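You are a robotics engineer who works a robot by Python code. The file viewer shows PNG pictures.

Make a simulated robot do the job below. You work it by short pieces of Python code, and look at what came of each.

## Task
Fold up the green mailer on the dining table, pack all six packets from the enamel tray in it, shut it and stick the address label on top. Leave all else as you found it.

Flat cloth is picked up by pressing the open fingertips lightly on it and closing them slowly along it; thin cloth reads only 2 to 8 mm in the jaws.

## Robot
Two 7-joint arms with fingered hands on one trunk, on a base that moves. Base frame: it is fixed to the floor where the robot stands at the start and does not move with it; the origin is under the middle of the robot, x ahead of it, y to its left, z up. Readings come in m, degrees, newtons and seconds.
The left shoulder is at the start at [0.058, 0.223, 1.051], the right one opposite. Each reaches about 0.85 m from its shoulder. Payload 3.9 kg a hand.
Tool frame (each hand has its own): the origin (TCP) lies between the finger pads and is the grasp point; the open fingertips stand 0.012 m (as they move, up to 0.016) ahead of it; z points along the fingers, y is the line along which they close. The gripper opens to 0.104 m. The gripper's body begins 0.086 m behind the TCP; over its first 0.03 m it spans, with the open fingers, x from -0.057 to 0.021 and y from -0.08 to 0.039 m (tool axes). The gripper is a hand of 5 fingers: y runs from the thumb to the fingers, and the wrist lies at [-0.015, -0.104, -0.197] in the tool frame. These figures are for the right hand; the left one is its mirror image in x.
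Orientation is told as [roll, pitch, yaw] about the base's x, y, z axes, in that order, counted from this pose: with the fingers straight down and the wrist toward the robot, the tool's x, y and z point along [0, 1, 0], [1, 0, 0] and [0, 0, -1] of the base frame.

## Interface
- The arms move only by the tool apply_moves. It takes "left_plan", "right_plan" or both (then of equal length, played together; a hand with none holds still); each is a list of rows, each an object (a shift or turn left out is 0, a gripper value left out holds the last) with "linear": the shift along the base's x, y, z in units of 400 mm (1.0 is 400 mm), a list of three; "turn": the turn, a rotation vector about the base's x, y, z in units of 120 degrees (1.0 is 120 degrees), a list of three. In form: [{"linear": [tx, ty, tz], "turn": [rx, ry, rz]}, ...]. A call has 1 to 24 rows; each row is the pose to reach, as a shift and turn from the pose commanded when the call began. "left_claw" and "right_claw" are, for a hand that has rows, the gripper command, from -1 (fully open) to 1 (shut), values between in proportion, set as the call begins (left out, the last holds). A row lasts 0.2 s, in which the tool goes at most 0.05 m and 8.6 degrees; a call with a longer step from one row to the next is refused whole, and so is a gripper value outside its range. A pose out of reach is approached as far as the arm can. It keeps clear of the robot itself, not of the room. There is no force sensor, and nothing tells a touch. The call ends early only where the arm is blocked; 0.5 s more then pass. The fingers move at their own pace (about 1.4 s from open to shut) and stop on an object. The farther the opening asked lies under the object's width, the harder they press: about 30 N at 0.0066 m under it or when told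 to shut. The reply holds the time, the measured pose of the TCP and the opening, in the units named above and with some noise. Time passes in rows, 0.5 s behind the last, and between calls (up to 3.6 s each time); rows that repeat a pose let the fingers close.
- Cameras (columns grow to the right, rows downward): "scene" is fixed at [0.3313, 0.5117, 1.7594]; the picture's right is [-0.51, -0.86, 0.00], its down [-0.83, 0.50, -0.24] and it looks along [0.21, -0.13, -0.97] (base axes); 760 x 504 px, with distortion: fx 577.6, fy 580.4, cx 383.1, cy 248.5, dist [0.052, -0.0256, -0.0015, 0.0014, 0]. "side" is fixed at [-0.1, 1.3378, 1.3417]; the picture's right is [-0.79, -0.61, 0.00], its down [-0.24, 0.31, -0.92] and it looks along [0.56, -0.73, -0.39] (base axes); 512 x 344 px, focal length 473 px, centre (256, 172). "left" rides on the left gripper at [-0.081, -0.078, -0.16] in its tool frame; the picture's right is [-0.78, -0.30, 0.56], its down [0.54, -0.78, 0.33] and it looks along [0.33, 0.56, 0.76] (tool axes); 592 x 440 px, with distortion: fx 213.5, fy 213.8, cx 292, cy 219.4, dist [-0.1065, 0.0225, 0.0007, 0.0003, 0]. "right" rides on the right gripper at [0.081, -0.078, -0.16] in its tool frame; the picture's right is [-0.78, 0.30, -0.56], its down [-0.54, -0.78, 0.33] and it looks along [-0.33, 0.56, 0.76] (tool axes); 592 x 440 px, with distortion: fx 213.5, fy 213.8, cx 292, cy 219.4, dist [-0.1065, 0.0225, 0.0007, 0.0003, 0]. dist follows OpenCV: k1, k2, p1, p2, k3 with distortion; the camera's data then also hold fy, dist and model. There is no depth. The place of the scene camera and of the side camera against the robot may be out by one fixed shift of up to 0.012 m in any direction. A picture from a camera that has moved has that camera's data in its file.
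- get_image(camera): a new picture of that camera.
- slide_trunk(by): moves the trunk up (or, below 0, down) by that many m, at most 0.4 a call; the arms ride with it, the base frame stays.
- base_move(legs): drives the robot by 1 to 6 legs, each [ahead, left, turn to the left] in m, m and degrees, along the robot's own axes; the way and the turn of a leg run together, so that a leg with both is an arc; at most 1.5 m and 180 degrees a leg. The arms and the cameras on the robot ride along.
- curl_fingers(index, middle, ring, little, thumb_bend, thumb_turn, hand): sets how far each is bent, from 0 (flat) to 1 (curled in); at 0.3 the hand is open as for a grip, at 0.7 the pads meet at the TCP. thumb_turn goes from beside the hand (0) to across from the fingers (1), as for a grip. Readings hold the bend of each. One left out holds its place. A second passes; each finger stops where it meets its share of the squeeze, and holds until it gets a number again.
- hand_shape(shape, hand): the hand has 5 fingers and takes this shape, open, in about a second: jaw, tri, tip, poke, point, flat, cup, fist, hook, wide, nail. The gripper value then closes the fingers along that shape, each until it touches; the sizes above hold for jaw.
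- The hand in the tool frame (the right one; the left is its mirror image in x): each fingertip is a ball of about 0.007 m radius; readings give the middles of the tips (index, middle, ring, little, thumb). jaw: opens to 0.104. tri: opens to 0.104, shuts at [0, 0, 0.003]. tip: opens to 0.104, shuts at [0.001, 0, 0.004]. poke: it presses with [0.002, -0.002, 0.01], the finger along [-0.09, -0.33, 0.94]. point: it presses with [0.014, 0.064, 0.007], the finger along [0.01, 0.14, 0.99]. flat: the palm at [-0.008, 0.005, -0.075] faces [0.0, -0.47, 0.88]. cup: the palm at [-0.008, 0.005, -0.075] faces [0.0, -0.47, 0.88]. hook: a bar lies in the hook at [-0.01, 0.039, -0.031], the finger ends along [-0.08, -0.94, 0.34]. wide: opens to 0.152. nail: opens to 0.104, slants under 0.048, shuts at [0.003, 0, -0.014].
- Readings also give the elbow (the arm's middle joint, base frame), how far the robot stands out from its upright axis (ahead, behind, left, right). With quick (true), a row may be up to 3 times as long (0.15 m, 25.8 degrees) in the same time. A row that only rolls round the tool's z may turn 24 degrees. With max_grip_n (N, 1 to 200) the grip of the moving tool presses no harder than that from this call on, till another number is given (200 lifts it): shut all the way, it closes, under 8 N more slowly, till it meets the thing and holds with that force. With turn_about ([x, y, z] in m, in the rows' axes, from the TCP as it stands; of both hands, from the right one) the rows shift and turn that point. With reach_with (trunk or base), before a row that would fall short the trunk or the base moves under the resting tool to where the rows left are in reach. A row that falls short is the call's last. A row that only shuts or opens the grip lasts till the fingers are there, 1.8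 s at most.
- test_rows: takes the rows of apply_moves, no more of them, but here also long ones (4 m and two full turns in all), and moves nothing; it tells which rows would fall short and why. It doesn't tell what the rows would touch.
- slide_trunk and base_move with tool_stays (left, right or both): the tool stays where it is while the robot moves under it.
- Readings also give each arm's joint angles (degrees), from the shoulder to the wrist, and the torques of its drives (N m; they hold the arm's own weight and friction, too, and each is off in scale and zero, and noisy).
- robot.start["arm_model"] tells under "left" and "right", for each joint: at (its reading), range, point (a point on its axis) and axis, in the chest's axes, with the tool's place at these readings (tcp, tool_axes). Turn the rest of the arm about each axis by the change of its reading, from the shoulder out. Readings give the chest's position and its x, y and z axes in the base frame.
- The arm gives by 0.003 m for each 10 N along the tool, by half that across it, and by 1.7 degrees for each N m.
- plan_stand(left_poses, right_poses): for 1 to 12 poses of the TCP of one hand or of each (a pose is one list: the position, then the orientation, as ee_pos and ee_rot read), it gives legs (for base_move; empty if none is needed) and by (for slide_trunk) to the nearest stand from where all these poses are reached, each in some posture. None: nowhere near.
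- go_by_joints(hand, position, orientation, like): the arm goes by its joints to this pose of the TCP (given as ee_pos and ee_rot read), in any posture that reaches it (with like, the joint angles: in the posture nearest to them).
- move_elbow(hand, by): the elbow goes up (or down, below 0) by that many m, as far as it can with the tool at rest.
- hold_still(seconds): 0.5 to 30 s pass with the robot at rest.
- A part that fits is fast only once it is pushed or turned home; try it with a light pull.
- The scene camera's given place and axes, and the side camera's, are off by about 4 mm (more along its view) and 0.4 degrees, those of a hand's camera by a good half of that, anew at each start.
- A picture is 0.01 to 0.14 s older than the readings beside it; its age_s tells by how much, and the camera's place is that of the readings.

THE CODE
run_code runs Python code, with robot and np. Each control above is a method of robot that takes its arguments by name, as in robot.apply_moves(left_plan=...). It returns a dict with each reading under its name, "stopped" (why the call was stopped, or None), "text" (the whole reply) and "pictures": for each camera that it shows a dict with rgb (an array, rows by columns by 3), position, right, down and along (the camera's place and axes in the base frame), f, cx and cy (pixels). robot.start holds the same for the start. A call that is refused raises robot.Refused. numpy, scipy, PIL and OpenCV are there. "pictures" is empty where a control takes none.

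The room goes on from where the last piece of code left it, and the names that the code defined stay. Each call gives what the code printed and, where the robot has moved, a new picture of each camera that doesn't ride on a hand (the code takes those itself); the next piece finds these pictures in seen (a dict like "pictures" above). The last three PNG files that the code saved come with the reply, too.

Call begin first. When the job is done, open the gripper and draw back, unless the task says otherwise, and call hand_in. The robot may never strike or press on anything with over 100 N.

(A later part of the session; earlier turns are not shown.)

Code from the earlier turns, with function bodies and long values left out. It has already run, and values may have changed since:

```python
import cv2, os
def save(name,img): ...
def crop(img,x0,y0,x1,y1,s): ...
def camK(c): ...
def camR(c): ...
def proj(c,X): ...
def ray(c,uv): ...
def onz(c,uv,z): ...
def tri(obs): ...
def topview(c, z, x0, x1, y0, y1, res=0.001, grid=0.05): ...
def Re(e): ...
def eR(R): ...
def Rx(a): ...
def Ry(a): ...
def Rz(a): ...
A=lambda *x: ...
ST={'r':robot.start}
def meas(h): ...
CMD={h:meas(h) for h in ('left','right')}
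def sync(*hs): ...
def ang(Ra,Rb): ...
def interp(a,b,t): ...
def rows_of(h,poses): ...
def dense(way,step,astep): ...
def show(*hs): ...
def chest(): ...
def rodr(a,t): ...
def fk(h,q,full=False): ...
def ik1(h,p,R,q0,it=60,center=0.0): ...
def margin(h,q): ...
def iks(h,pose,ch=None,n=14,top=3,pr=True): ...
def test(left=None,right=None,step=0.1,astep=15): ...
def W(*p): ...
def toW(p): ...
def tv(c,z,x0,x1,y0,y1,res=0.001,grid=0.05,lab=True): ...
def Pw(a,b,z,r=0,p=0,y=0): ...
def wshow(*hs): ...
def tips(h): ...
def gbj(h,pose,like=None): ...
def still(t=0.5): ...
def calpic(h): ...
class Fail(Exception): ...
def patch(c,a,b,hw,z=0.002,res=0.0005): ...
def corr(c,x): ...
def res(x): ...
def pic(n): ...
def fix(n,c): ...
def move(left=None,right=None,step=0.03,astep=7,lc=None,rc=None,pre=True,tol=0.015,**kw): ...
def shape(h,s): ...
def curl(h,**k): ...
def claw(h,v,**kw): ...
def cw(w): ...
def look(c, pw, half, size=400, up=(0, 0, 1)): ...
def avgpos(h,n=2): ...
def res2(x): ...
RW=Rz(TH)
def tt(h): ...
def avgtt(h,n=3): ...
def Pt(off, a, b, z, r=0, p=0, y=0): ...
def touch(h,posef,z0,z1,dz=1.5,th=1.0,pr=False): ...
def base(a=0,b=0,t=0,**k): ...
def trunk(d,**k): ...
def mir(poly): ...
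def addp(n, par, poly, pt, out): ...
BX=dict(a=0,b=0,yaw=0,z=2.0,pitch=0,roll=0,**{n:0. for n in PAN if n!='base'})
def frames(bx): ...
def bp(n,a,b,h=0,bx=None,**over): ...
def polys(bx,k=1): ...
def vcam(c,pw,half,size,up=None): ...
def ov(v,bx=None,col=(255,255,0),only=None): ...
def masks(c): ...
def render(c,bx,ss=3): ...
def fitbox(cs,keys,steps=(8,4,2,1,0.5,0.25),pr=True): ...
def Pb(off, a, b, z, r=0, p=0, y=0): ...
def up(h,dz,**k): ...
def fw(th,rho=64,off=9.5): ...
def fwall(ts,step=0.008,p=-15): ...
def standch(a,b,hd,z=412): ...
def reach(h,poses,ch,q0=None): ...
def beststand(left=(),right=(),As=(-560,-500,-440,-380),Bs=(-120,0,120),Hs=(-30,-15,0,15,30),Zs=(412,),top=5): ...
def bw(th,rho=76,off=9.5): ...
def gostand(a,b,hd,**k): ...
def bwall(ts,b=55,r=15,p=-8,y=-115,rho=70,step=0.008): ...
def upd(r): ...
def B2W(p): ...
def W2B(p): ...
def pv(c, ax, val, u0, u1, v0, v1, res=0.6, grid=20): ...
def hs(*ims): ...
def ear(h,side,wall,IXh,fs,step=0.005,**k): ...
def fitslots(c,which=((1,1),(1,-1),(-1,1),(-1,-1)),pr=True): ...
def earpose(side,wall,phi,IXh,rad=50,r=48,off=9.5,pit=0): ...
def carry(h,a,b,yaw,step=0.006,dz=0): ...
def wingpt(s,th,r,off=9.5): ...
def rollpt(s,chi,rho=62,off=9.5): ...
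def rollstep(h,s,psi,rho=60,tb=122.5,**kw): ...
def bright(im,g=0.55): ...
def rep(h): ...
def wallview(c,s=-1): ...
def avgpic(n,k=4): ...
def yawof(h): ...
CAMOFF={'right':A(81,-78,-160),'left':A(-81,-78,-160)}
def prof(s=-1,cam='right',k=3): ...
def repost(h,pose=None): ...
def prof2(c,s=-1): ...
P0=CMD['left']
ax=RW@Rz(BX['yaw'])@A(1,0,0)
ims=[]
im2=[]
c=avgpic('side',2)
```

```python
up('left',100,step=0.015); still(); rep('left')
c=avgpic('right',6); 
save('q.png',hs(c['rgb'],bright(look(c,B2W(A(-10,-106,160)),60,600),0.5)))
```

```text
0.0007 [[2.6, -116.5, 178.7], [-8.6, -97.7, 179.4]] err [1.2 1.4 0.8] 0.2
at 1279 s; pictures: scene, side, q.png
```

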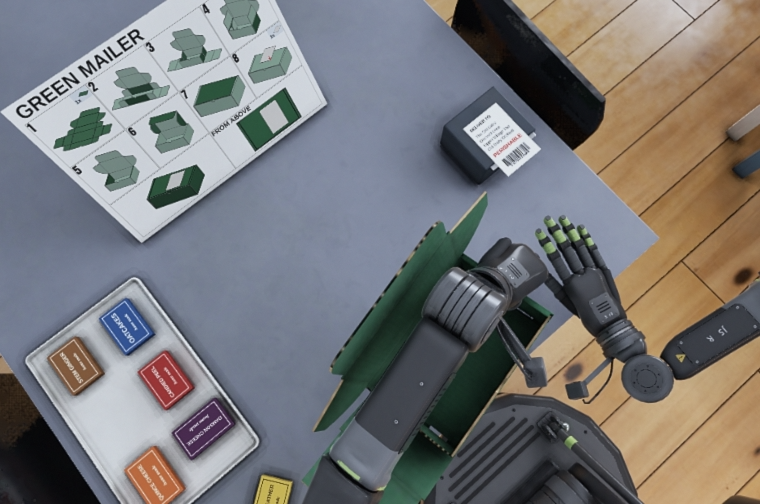

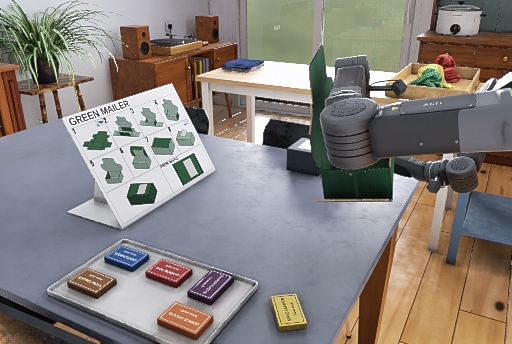

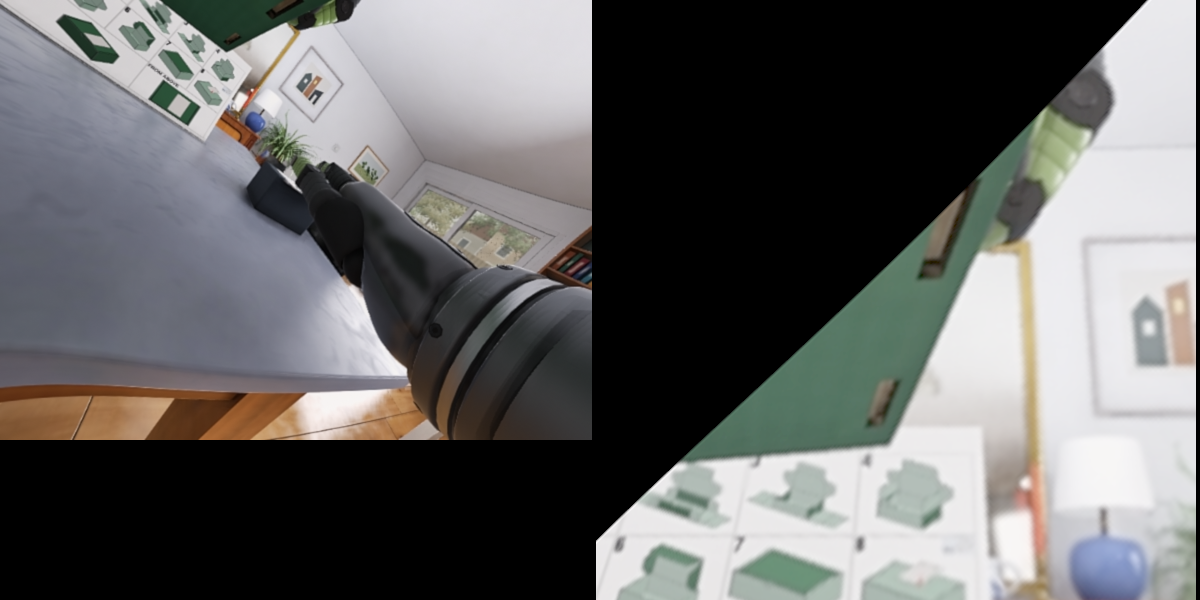

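```python
print(CAMOFF, robot.start['arm_model']['right'].keys() if isinstance(robot.start['arm_model']['right'],dict) else '')
shape('right','fist')
for p in (-60,-70,-80):
  for y in (-5,-15,-25):
    print(p,y,reach('right',[Pb(CAMOFF['right'],-150,-107,100,p=p,y=y),Pb(CAMOFF['right'],-100,-107,100,p=p,y=y)],chest(),np.array(ST['r']['right_joint angles'])))
```

```text
{'right': array([  81.,  -78., -160.]), 'left': array([ -81.,  -78., -160.])} dict_keys(['at', 'range', 'point', 'axis', 'slides', 'tcp', 'tool_axes'])
-60 -5 [32.2343 39.3249]
-60 -15 [29.8913 36.6028]
-60 -25 [27.8851 34.2739]
-70 -5 [33.8854 40.9813]
-70 -15 [31.5512 38.2601]
-70 -25 [28.577  35.9258]
-80 -5 [35.6692 40.0298]
-80 -15 [31.3195 40.0812]
-80 -25 [26.5469 37.7236]
at 1280 s; pictures: scene, side
```

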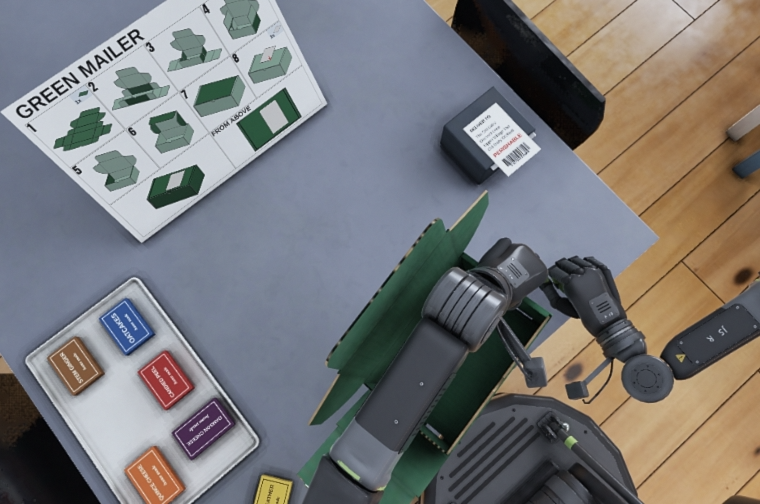

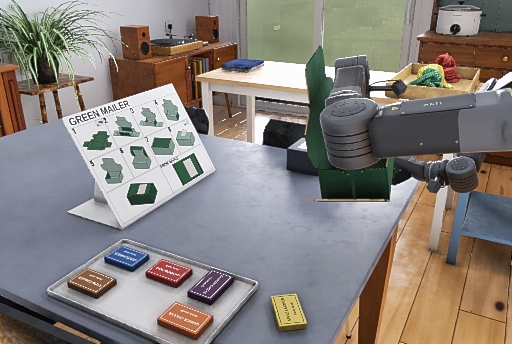

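```python
move(right=[Pb(CAMOFF['right'],-150,-107,100,p=-75,y=-12),Pb(CAMOFF['right'],-100,-107,100,p=-80,y=-12)],step=0.02); still()
c=avgpic('right',8); 
save('q.png',hs(c['rgb'],bright(look(c,B2W(A(-38,-106,160)),25,500),0.5),bright(look(c,B2W(A(38,-106,160)),20,400),0.5)))
```

```text
at 1282 s; pictures: scene, side, q.png
```

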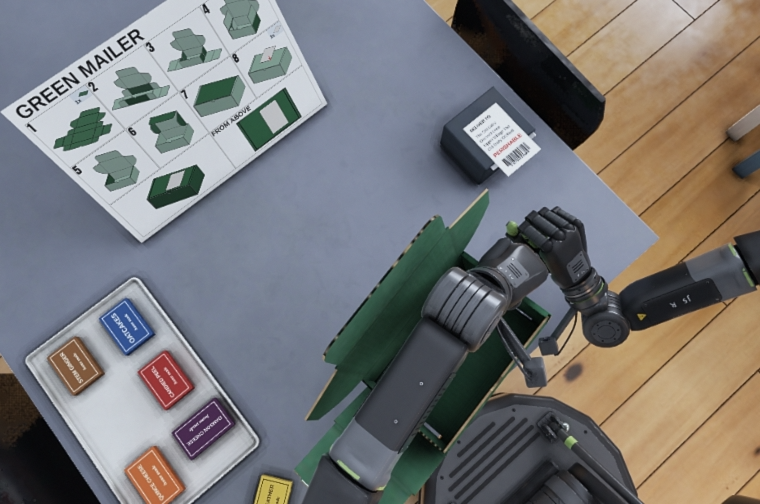

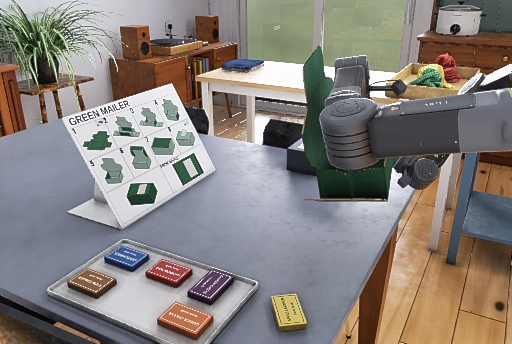

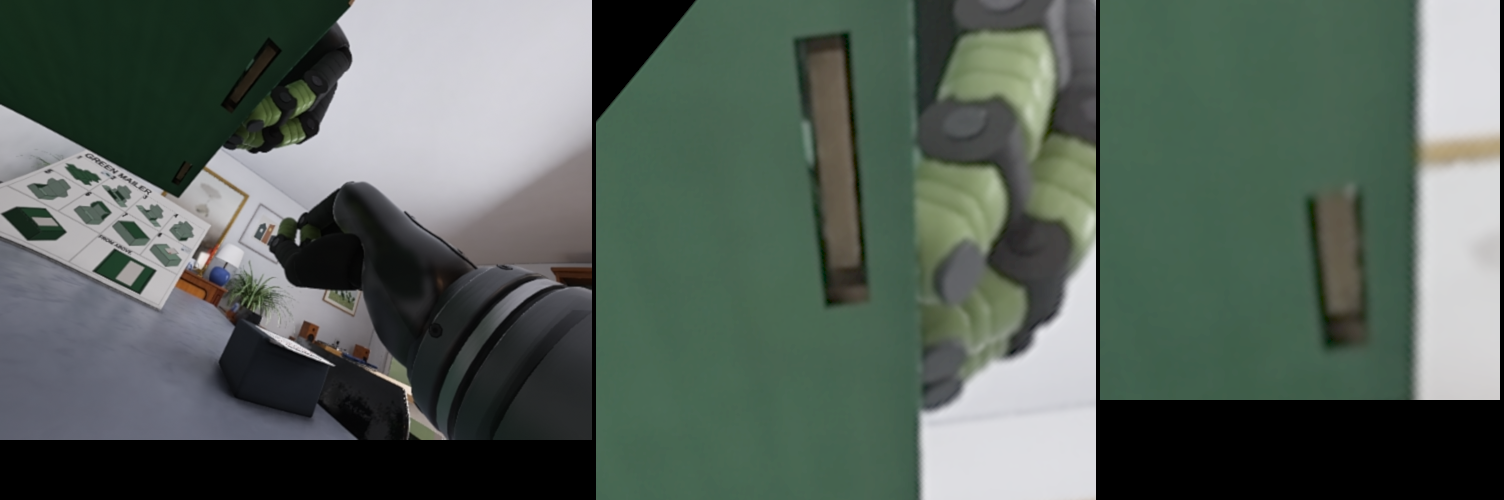

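```python
V=[c]
for a,p in ((-135,-80),(-70,-92)):
    try:
        move(right=Pb(CAMOFF['right'],a,-107,100,p=p,y=-12),step=0.02); still(); V.append(avgpic('right',8))
    except Exception as e: print(e)
ims=[bright(pv(x,'z',160,-120,-92,-62,62,res=0.125,grid=10),0.7) for x in V]
print([np.round(W2B(toW(x['position'])*1000)) for x in V])
save('q.png',hs(*ims))
```

```text
[array([-102., -107.,  103.]), array([-136., -108.,  101.]), array([ -72., -108.,  100.])]
at 1285 s; pictures: scene, side, q.png
```

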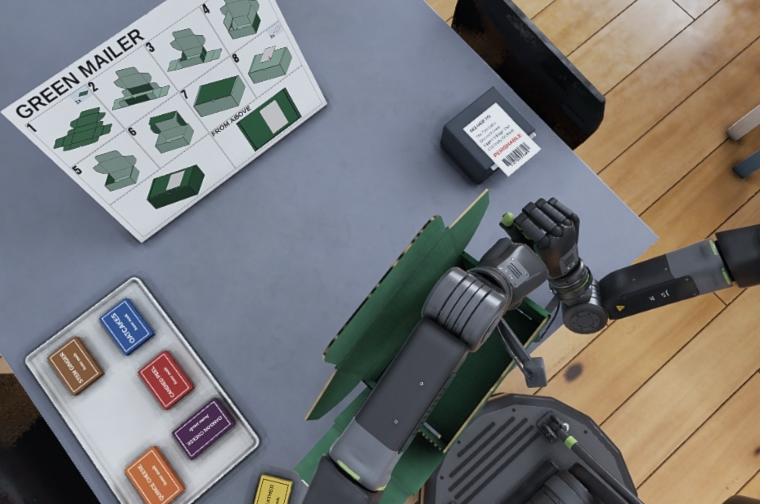

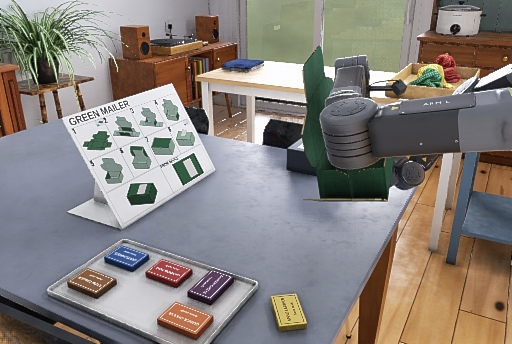

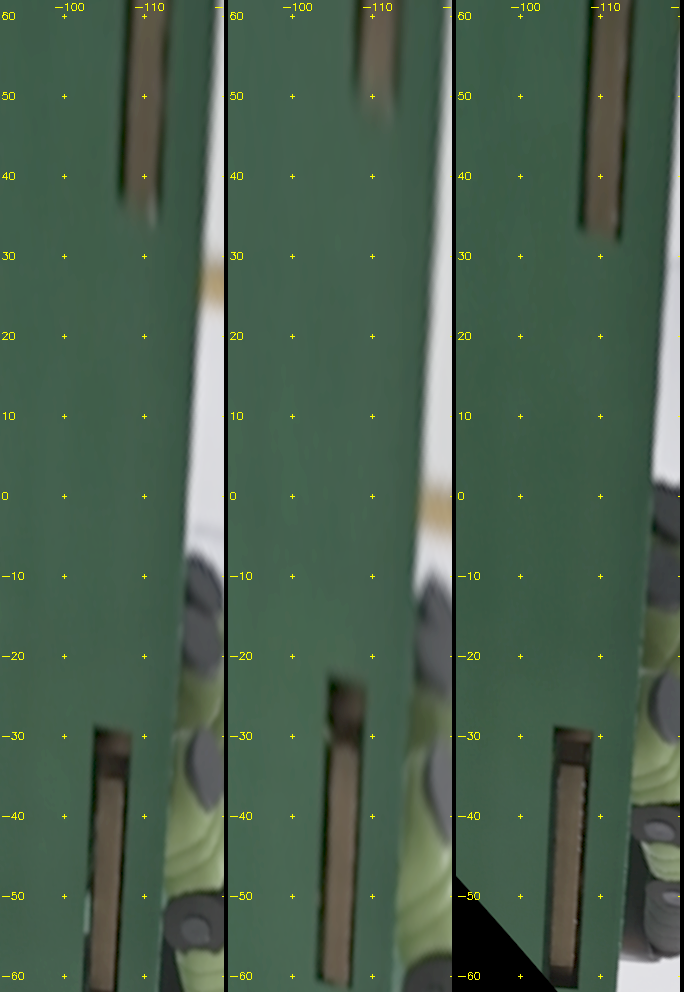

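```python
move(right=[Pb(CAMOFF['right'],-165,-120,110,p=-70,y=-18),Pb(CAMOFF['right'],-190,-140,130,p=-42,y=-20)],step=0.02); still()
BX['yaw']=11
carry('left',-88,-24,2,step=0.008)
up('left',-130,step=0.015); up('left',-31,step=0.005,tol=0.03); still(1); rep('left'); wshow()
cs=avgpic('scene',2); cd=avgpic('side',2); cr=avgpic('right',2)
fitbox([cs,cd,cr],['a','b','yaw','lid','B'],steps=(4,2,1,0.5))
save('q.png',hs(ov(vcam(cs,B2W(A(0,0,80)),260,600)),ov(vcam(cd,B2W(A(0,0,120)),220,600))))
```

```text
0.001 [[4.8, -118.1, 25.3], [-4.5, -99.4, 25.6]] err [0.4 0.1 7.4] 0.5
left [ -87.6 -134.8   27.9] [  0.5   0.2 -99.2] err [0.4 0.1 7.4] 0.5 w 0.001 q [ 65   8 -83  75  86 -55 -42] el [-196  236  261]
right [-102.9 -302.    63.4] [  0.1 -42.   -6.4] err [-1.5  0.1  0.1] 0.1 w 0.0 q [  50   68 -107  126  -47  -78  119] el [-384 -534  308]
{'a': -84.5, 'b': -23, 'yaw': 2.4, 'lid': 4.8, 'B': 87.2} 24871
at 1295 s; pictures: scene, side, q.png
```

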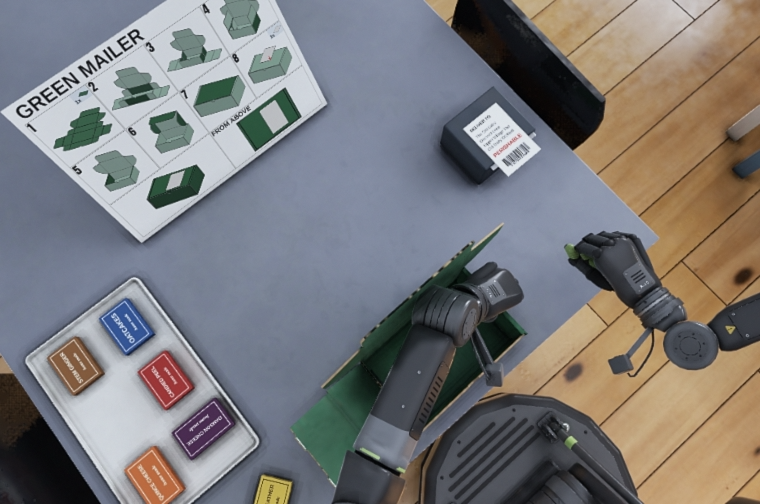

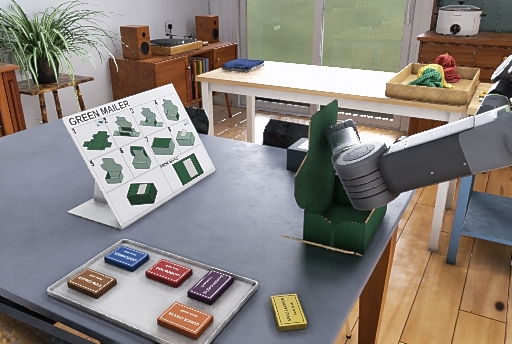

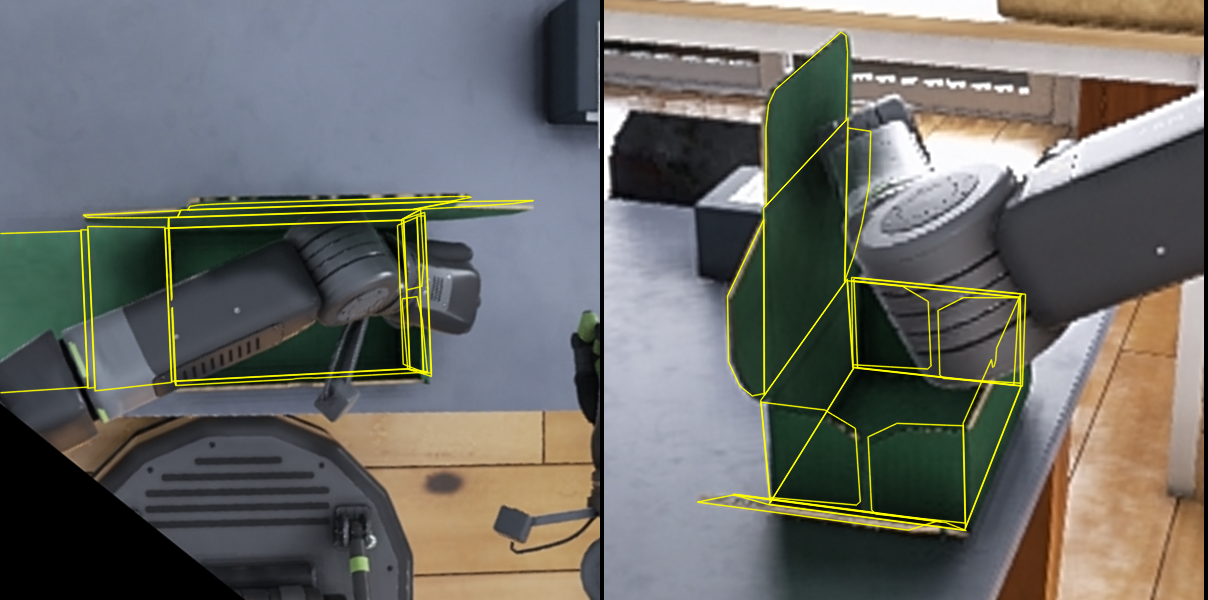

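```python
BX.update(a=-86,yaw=1.0)
claw('left',1,max_grip_n=12,tol=0.03); still(1.5); rep('left')
shape('right','point')
move(right=Pb(CAMOFF['right'],-165,-108,105,p=-42,y=-14),step=0.02); still()
cr=avgpic('right',4); cl=avgpic('left',4)
save('q.png',hs(prof2(cr),bright(pv(cr,'a',-71,-135,-60,-10,100,res=0.2,grid=10),0.7),bright(pv(cl,'z',86,-130,-80,-85,10,res=0.2,grid=10),0.5)))
print(np.round(avgtt('right'),1))
```

```text
0.0038 [[7.1, -117.6, 23.4], [-2.5, -97.7, 23.2]] err [0.8 1.1 6.2] 0.3
[[ 13.7  63.5   0.1]
 [ -9.9  -7.3 -58.5]
 [-25.5 -10.1 -62.5]
 [-36.8  -9.6 -66.5]
 [ 17.9  30.7 -27.1]]
at 1303 s; pictures: scene, side, q.png
```

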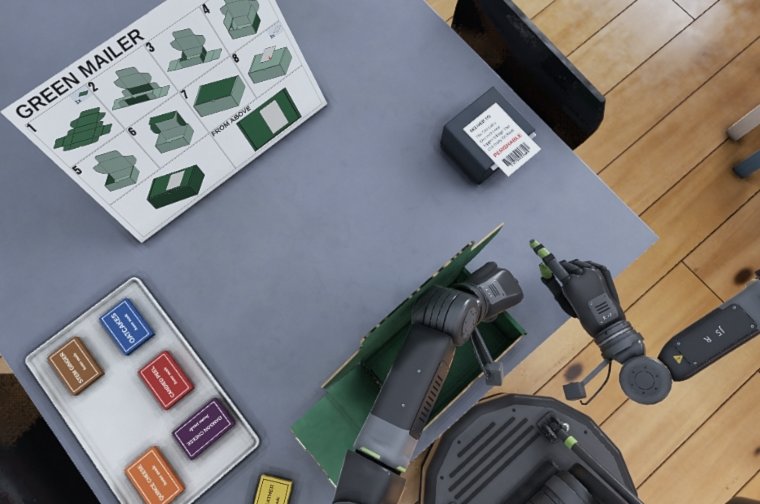

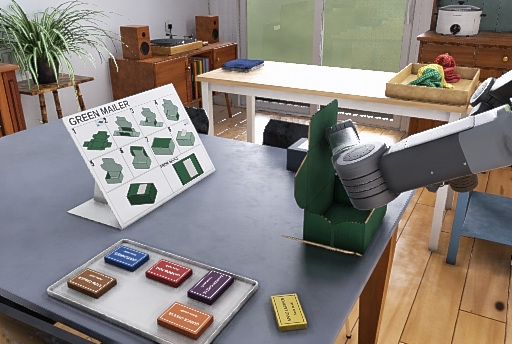

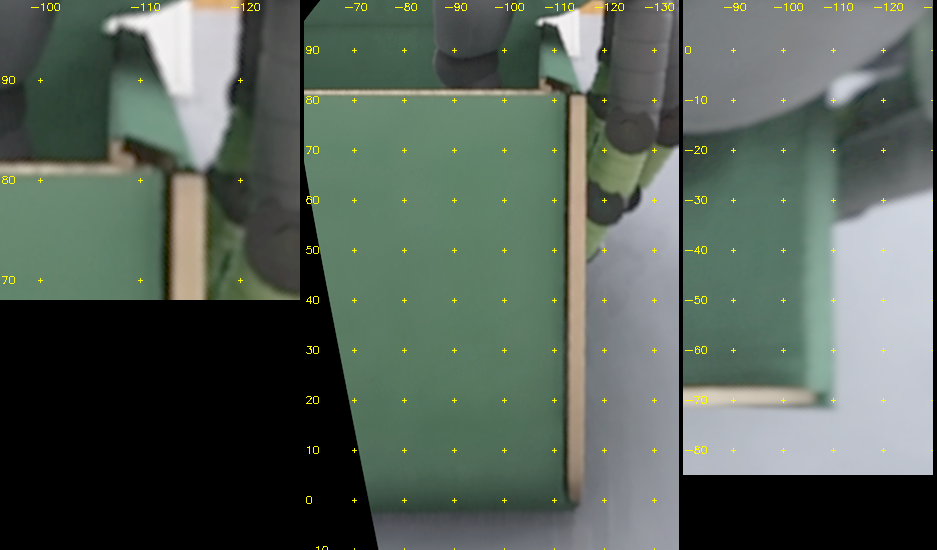

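```python
IPR=A(13.7,63.5,0.1)
q0=np.array(ST['r']['right_joint angles'])
for p in (0,6):
  for y in (0,15,30,45):
    print(p,y,np.round(reach('right',[Pb(IPR,-55,-140,125,p=p,y=y),Pb(IPR,-52,-108,110,p=p,y=y),Pb(IPR,-52,-108,80,p=p,y=y)],chest(),q0)))
print(robot.start['arm_model']['right']['range'])
```

```text
0 0 [-23.  -9.   1.]
0 15 [-16.  -8.   1.]
0 30 [1. 2. 5.]
0 45 [ 8.  8. 11.]
6 0 [-11.   0.   3.]
6 15 [-5.  1.  3.]
6 30 [3. 4. 6.]
6 45 [ 9. 10. 12.]
[[-66.0, 170.0], [-23.0, 147.0], [-147.0, 147.0], [2.0, 144.0], [-164.0, 164.0], [-115.0, 115.0], [-172.0, 172.0]]
at 1303 s; pictures: none, as the robot has not moved
```

```python
PLp=CMD['left']
move(left=(PLp[0]+A(0,0,0.004),PLp[1]),tol=0.03)
PLq=CMD['left']; PRq=CMD['right']
gostand(-597,-15,0,tool_stays='both')
move(left=PLp,tol=0.03); still(); rep('left'); wshow()
q0=np.array(ST['r']['right_joint angles'])
for y in (0,15):
    print(y,np.round(reach('right',[Pb(IPR,-55,-170,125,p=6,y=y),Pb(IPR,-52,-108,110,p=6,y=y),Pb(IPR,-52,-108,80,p=6,y=y)],chest(),q0)))
```

```text
chest [-589.  -16.  411.] 0.0
0.0029 [[8.7, -118.7, 23.6], [-2.6, -98.9, 23.8]] err [ 2.  -0.1  5.9] 0.3
left [ -86.  -135.    26.4] [  0.3   0.1 -99.3] err [ 2.  -0.1  5.9] 0.3 w 0.0029 q [ 67   0 -79  53  93 -60 -57] el [-255  193  271]
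right [-105.4 -249.2   37.3] [  0.1 -42.  -13. ] err [-1.2 -0.   0.8] 0.0 w 0.0001 q [  50   50 -101  114  -36  -86  114] el [-386 -475  256]
0 [ 8. 12. 14.]
15 [11. 13. 15.]
at 1307 s; pictures: scene, side
```

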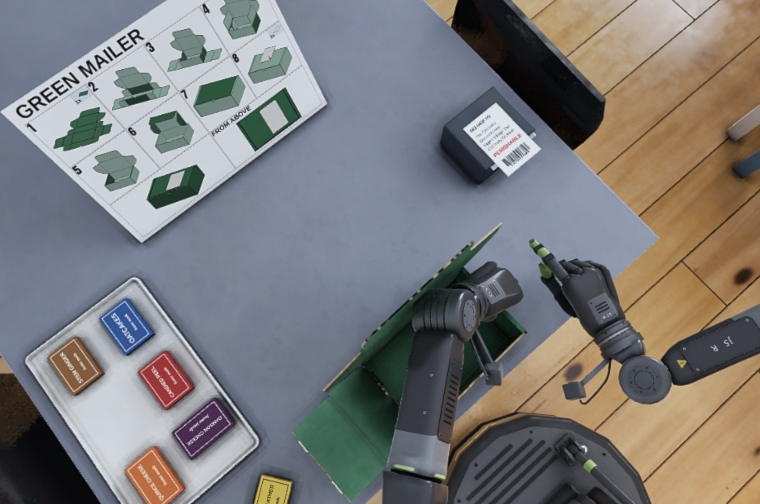

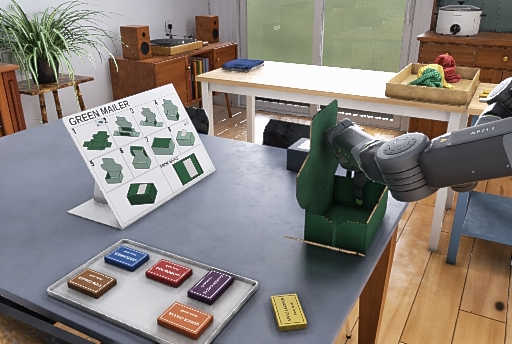

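```python
cr=avgpic('right',4); im0=prof2(cr)
move(right=[Pb(IPR,-40,-230,130,p=-15,y=-5),Pb(IPR,-62,-170,125,p=6,y=5),Pb(IPR,-58,-110,112,p=6,y=5)],step=0.02); still()
cr2=avgpic('right',3); cl=avgpic('left',3)
print(np.round(W2B(tips('right'))[0],1))
save('q.png',hs(im0,bright(look(cr2,B2W(A(-52,-108,92)),45,450),0.7),bright(look(cl,B2W(A(-52,-108,92)),45,450),0.6)))
```

```text
[ -59.  -112.3  113.2]
at 1311 s; pictures: scene, side, q.png
```

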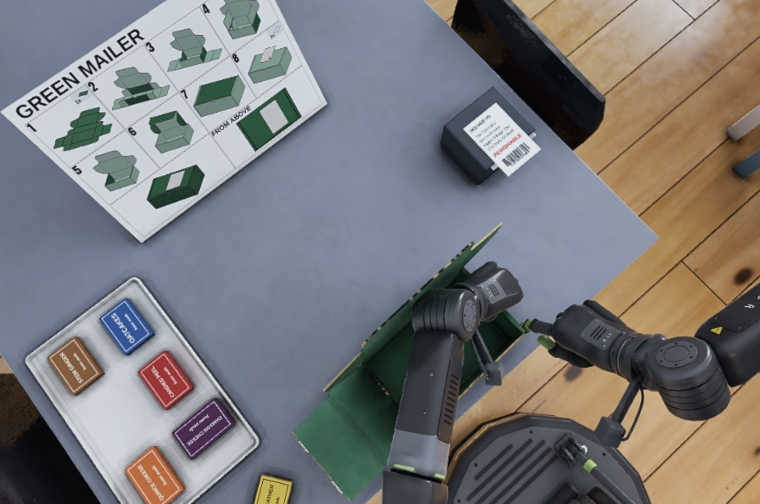

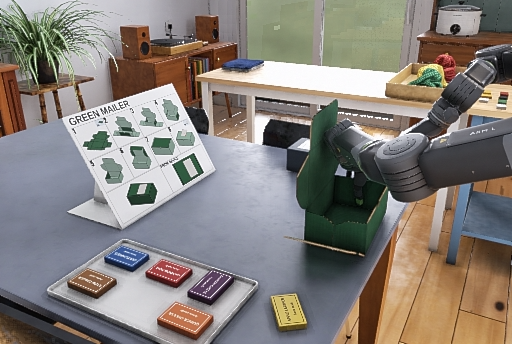

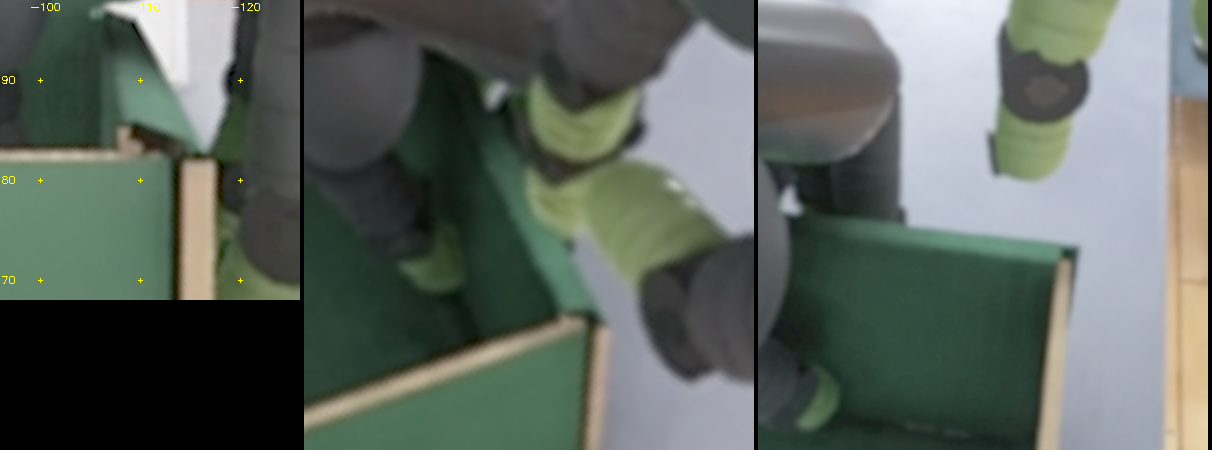

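```python
def tipb(h,i=0,n=2):
    o=[]
    for k in range(n): still(0.5); o.append(W2B(tips(h))[i])
    return np.mean(o,0)
def errz(h): return np.round((meas(h)[0]-CMD[h][0])@RW*1000,1)
move(right=Pb(IPR,-49,-108.5,100,p=6,y=5),step=0.008); t=tipb('right'); print(t)
db=-108.5-t[1]; da=-49-t[0]
ims=[]
for z in (95,91,87,83,79):
    move(right=Pb(IPR,-49+da,-108.5+db,z,p=6,y=5),step=0.004,tol=0.03,pre=False); t=tipb('right')
    print(z,np.round(t,1),errz('right'),np.round(tt('right')[0],1),ST['r']['left_width'],errz('left'))
    ims.append(np.vstack([bright(look(avgpic('right',2),B2W(A(-60,-108,85)),25,280),0.7),bright(look(avgpic('left',2),B2W(A(-52,-108,88)),25,280),0.6)]))
    if abs(t[1]+108.5)>5: break
save('q.png',hs(*ims))
```

```text
[ -51.1735 -109.8202  101.997 ]
95 [ -49.5 -108.5   96.3] [-2.7 -1.1  1.2] [13.7 63.5  0.1] 0.0038 [ 1.3 -0.   4.9]
91 [ -49.1 -107.7   93.5] [-2.3 -0.6  2.2] [13.7 63.5  0.1] 0.0038 [ 1.3 -0.   4.9]
87 [ -48.4 -106.4   91.1] [-1.6  0.9  3.8] [13.5 63.5  0.7] 0.0038 [ 1.2 -0.   4.9]
83 [ -48.2 -108.7   92.3] [-1.3 -1.2  6.8] [13.4 63.2 -0.6] 0.0038 [1.1 0.  4.9]
79 [ -49.1 -107.6   91.9] [-1.3 -0.5  9.6] [14.  62.6 -0.6] 0.0036 [0.9 0.  5. ]
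at 1320 s; pictures: scene, side, q.png
```

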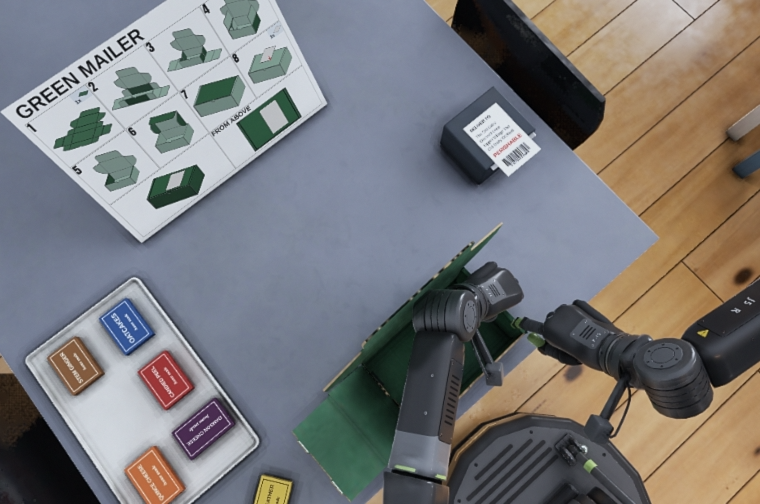

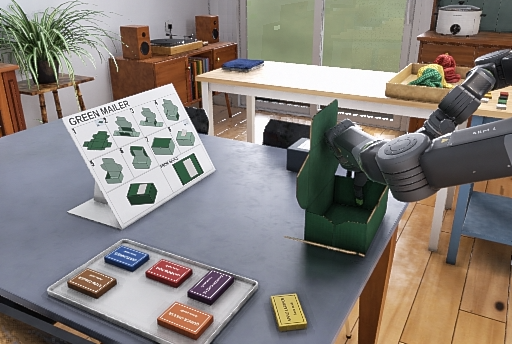

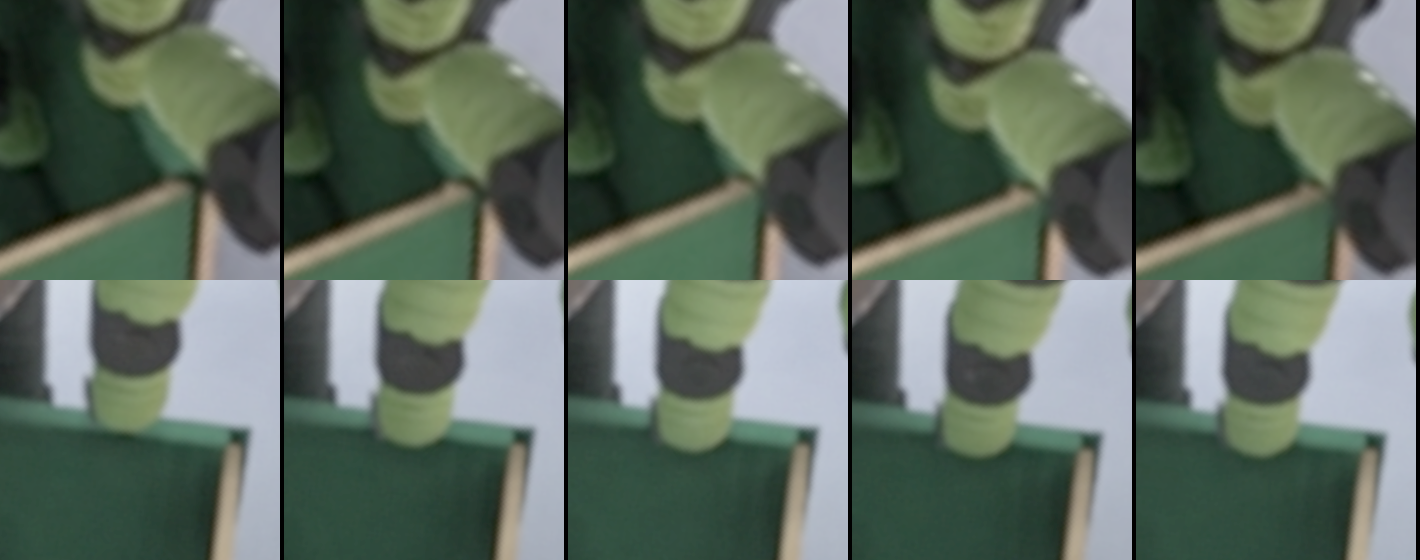

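```python
def topv(c): return bright(pv(c,'b',-105,-80,-20,65,100,res=0.12,grid=10)[:,::-1][:,::-1],0.6)
ims=[topv(cl)]
for z in (79,75,71):
    move(right=Pb(IPR,-49+da,-108.5+db,z,p=6,y=5),step=0.004,tol=0.03,pre=False); t=tipb('right',n=4)
    print(z,np.round(t,1),errz('right'),np.round(tt('right')[0],1),ST['r']['left_width'],errz('left'),np.round(ST['r']['right_joint torques'],1))
    c=avgpic('left',5); ims.append(topv(c))
save('q.png',np.vstack([hs(*ims[:2]),hs(*ims[2:])]))
save('p.png',hs(*[bright(look(x,B2W(A(-35,-103,5)),30,400),0.4) for x in (cl,c)]))
```

```text
79 [ -49.1 -107.5   91.4] [-2.6 -1.1  9.5] [14.3 63.9 -0.6] 0.0036 [ 1.  -0.1  5. ] [ 5.6  2.4  1.  -0.3  0.6 -0.  -0.1]
75 [ -48.  -107.1   91.5] [-0.5 -0.  13. ] [13.9 62.5  0.4] 0.0036 [0.9 0.  5. ] [ 3.8  2.3 -0.4 -1.3  1.1 -0.2 -0.1]
71 [ -47.3 -106.6   91.2] [-0.9  0.6 15.3] [14.2 63.1  0.1] 0.0036 [0.8 0.1 5. ] [ 2.1  1.8 -2.2 -2.3  1.6 -0.2 -0.2]
at 1328 s; pictures: scene, side, q.png, p.png
```

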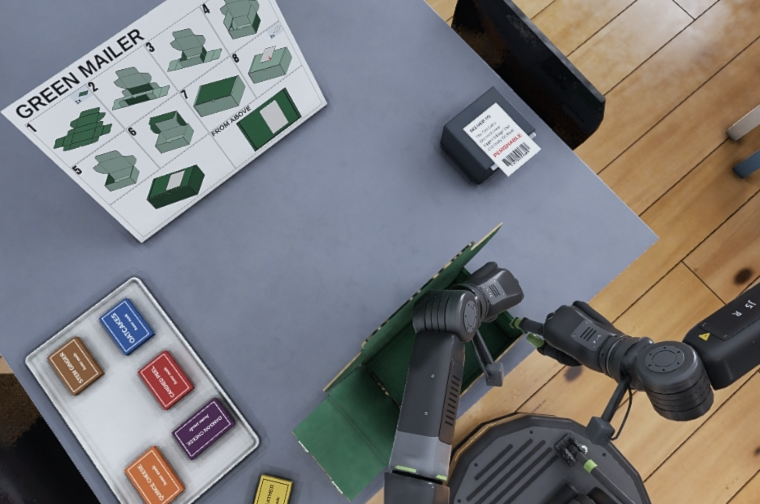

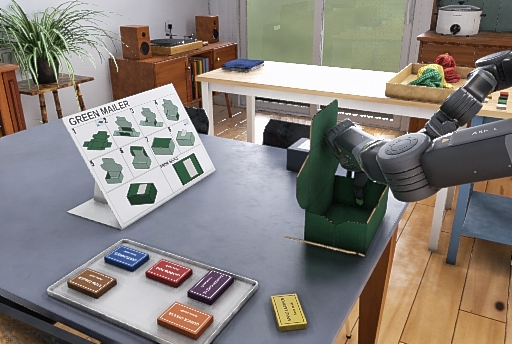

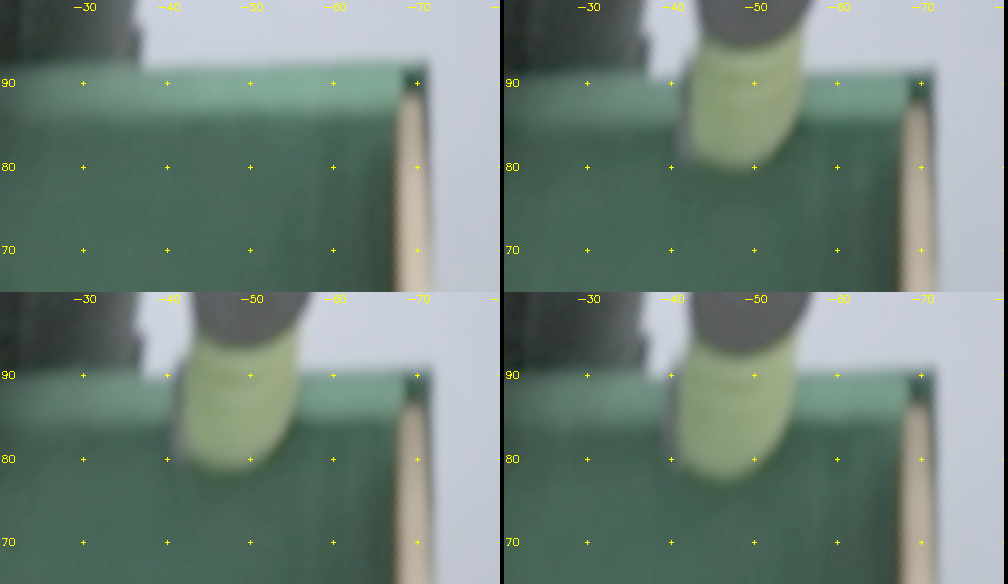

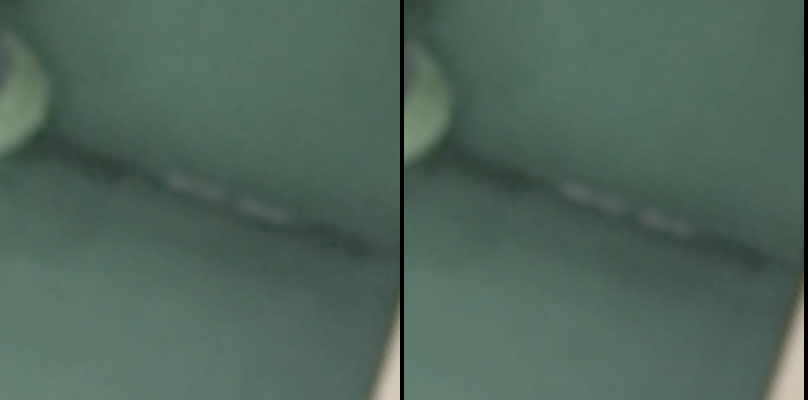

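```python
still(30); still(30); print(tipb('right'),errz('right'))
move(right=[Pb(IPR,-49+da,-108.5+db,100,p=6,y=5)],step=0.006,pre=False)
move(right=[Pb(IPR,-62,-115,120,p=6,y=5),Pb(IPR,-62,-180,125,p=6,y=5),Pb(IPR,-40,-240,130,p=-25,y=-10)],step=0.02)
shape('right','fist')
move(right=[Pb(CAMOFF['right'],-165,-110,100,p=-52,y=-10),Pb(CAMOFF['right'],-118,-110,88,p=-55,y=-8)],step=0.02); still()
cr=avgpic('right',8); print(np.round(W2B(toW(cr['position'])*1000),1))
save('q.png',hs(bright(pv(cr,'a',-69,-124,-96,70,95,res=0.04,grid=5),0.7),cr['rgb']))
```

```text
[ -45.8756 -105.9278   92.3537] [ 1.7  1.4 15.9]
[-120.8 -111.6   88.1]
at 1398 s; pictures: scene, side, q.png
```

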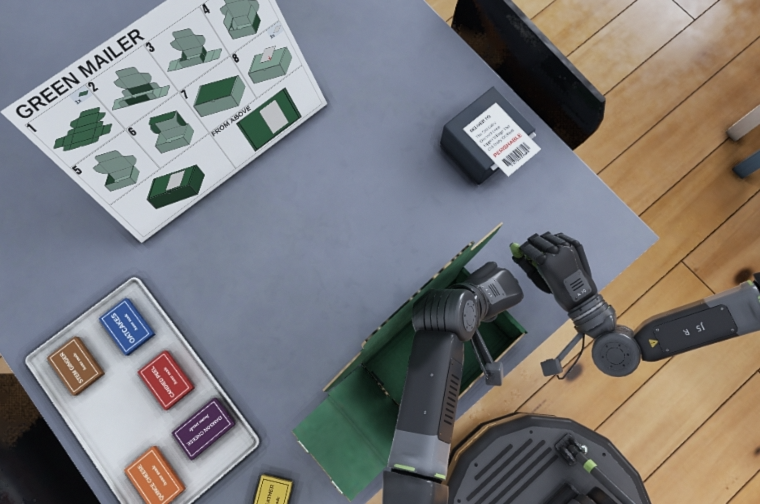

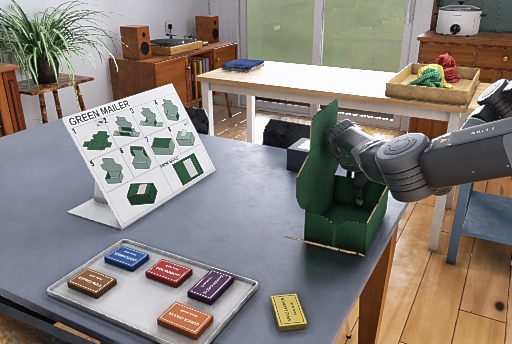

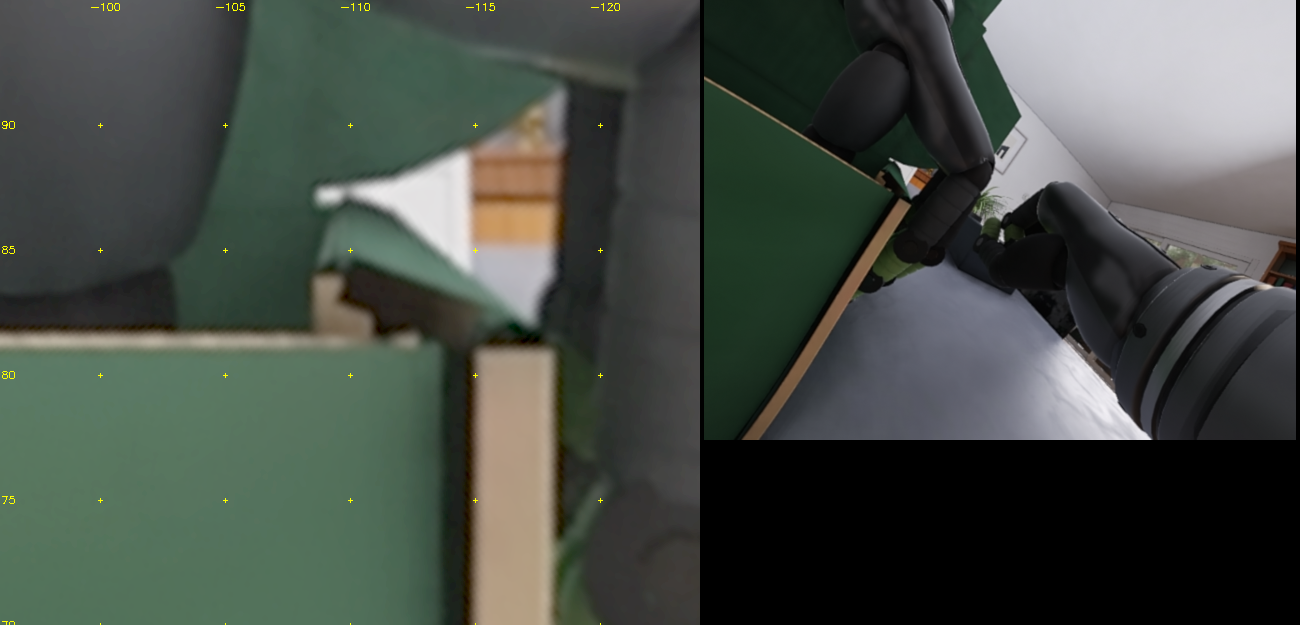

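```python
move(right=[Pb(CAMOFF['right'],-165,-110,100,p=-52,y=-10),Pb(IPR,-40,-240,130,p=-25,y=-10)],step=0.02)
shape('right','point')
claw('left',1,max_grip_n=3,tol=0.03); still(1.5); rep('left')
def topw(c,a0=-66,a1=-60):
    # apparent top / bottom edge of the strip, on plane b=-105
    zs=np.arange(100,70,-0.1); As=np.linspace(a0,a1,12); Z,Aa=np.meshgrid(zs,As,indexing='ij')
    uv=proj(c,W(B2W(np.stack([Aa.ravel(),np.full(Z.size,-105.),Z.ravel()],1))/1000)).astype(np.float32)
    im=cv2.remap(c['rgb'].astype(np.float32),uv[:,0].reshape(Z.shape),uv[:,1].reshape(Z.shape),cv2.INTER_CUBIC).mean(1)
    from scipy.ndimage import gaussian_filter1d as gf
    r=gf(im[:,0],5,order=1); i=np.argmin(r); g=gf(im[:,1],5,order=1); j=i+30+np.argmin(g[i+30:i+130])
    return round(zs[i],1),round(zs[j],1),round(zs[i]-zs[j],1)
print('free',topw(avgpic('left',5)))
move(right=[Pb(IPR,-62,-170,125,p=6,y=5),Pb(IPR,-58,-110,112,p=6,y=5),Pb(IPR,-49,-109,100,p=6,y=5)],step=0.02); t=tipb('right',n=3); print(t)
db=-109.3-t[1]; da=-48-t[0]
for z in (95,90,85,80,75,70,66):
    move(right=Pb(IPR,-49+da,-109+db,z,p=6,y=5),step=0.004,tol=0.035,pre=False); t=tipb('right')
    c=avgpic('left',4)
    print(z,np.round(t,1),errz('right'),np.round(tt('right')[0],1),ST['r']['left_width'],errz('left'),topw(c))
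    if abs(t[1]+109)>5: break
save('q.png',hs(topv(c),bright(look(c,B2W(A(-35,-103,5)),30,300),0.4),bright(look(avgpic('right',2),B2W(A(-60,-108,85)),25,300),0.7)))
```

```text
0.004 [[6.9, -119.6, 18.5], [-3.0, -98.6, 20.2]] err [ 0.8 -0.8  2.1] 0.2
free (np.float64(91.5), np.float64(85.3), np.float64(6.2))
[ -51.3797 -111.6824  100.9058]
95 [ -48.8 -107.5   96.1] [-2.2 -0.6  1.1] [13.5 62.5  0.4] 0.0041 [ 0.9 -0.8  1.6] (np.float64(91.6), np.float64(86.4), np.float64(5.2))
90 [ -49.  -107.8   90.4] [-2.5 -0.5  0.6] [12.9 62.8  0.5] 0.0041 [ 0.9 -0.8  1.6] (np.float64(91.5), np.float64(86.3), np.float64(5.2))
85 [ -49.  -107.    90.8] [-2.1  0.4  4.4] [13.  62.   0.1] 0.0041 [ 0.6 -0.7  1.7] (np.float64(91.5), np.float64(86.3), np.float64(5.2))
80 [ -48.2 -105.3   92.6] [-1.9  1.1 10.9] [13.9 62.2  1.8] 0.0041 [ 0.3 -0.7  1.7] (np.float64(92.6), np.float64(87.4), np.float64(5.2))
75 [ -46.4 -106.6   91.2] [-0.5  0.9 12.4] [13.1 63.2 -0.3] 0.0041 [-0.9 -0.8  2.4] (np.float64(90.5), np.float64(85.2), np.float64(5.3))
70 [ -47.9 -105.7   72.9] [-1.2 -0.5  2.4] [13.2 62.4 -0.4] 0.0042 [ 0.  -2.2  1.3] (np.float64(98.3), np.float64(94.5), np.float64(3.8))
66 [ -51.1 -107.2   68.1] [-3.5 -0.9  1.5] [13.9 61.6 -0.1] 0.0042 [ 0.  -2.1  1.2] (np.float64(98.5), np.float64(94.5), np.float64(4.0))
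at 1421 s; pictures: scene, side, q.png
```

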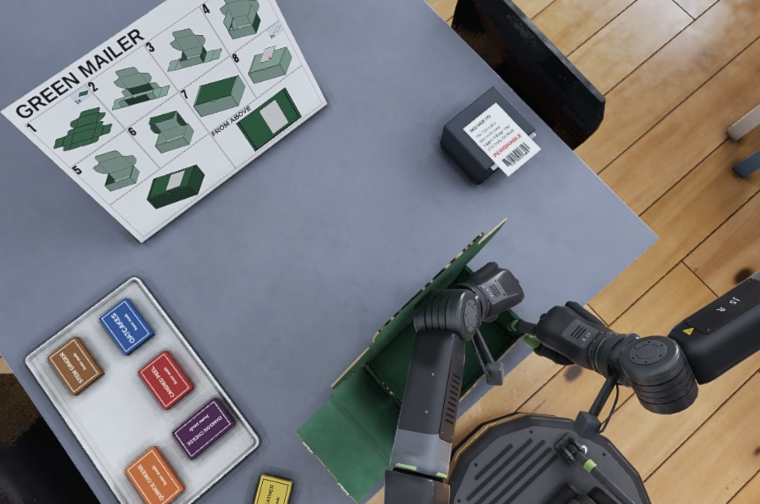

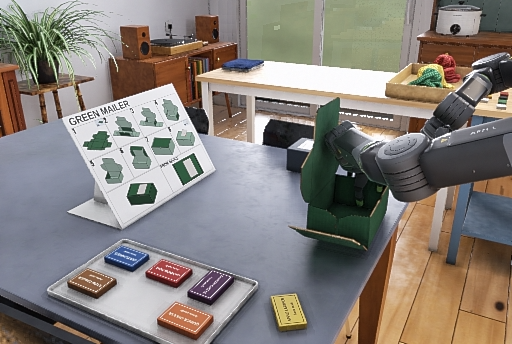

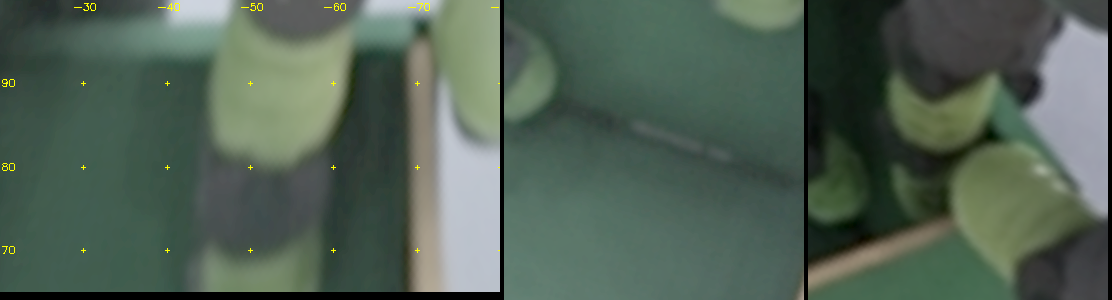

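```python
move(right=Pb(IPR,-49+da,-109+db+2,102,p=6,y=5),step=0.006,tol=0.035,pre=False); still(1)
rep('left'); c=avgpic('left',4); print(topw(c))
cr=avgpic('right',3)
save('q.png',hs(topv(c),bright(look(c,B2W(A(-35,-103,5)),30,300),0.4),bright(look(cr,B2W(A(-60,-108,70)),50,400),0.7)))
```

```text
0.0043 [[5.8, -121.0, 17.8], [-4.5, -100.0, 18.5]] err [ 0.1 -1.7  1. ] 0.2
(np.float64(95.1), np.float64(90.3), np.float64(4.8))
at 1424 s; pictures: scene, side, q.png
```

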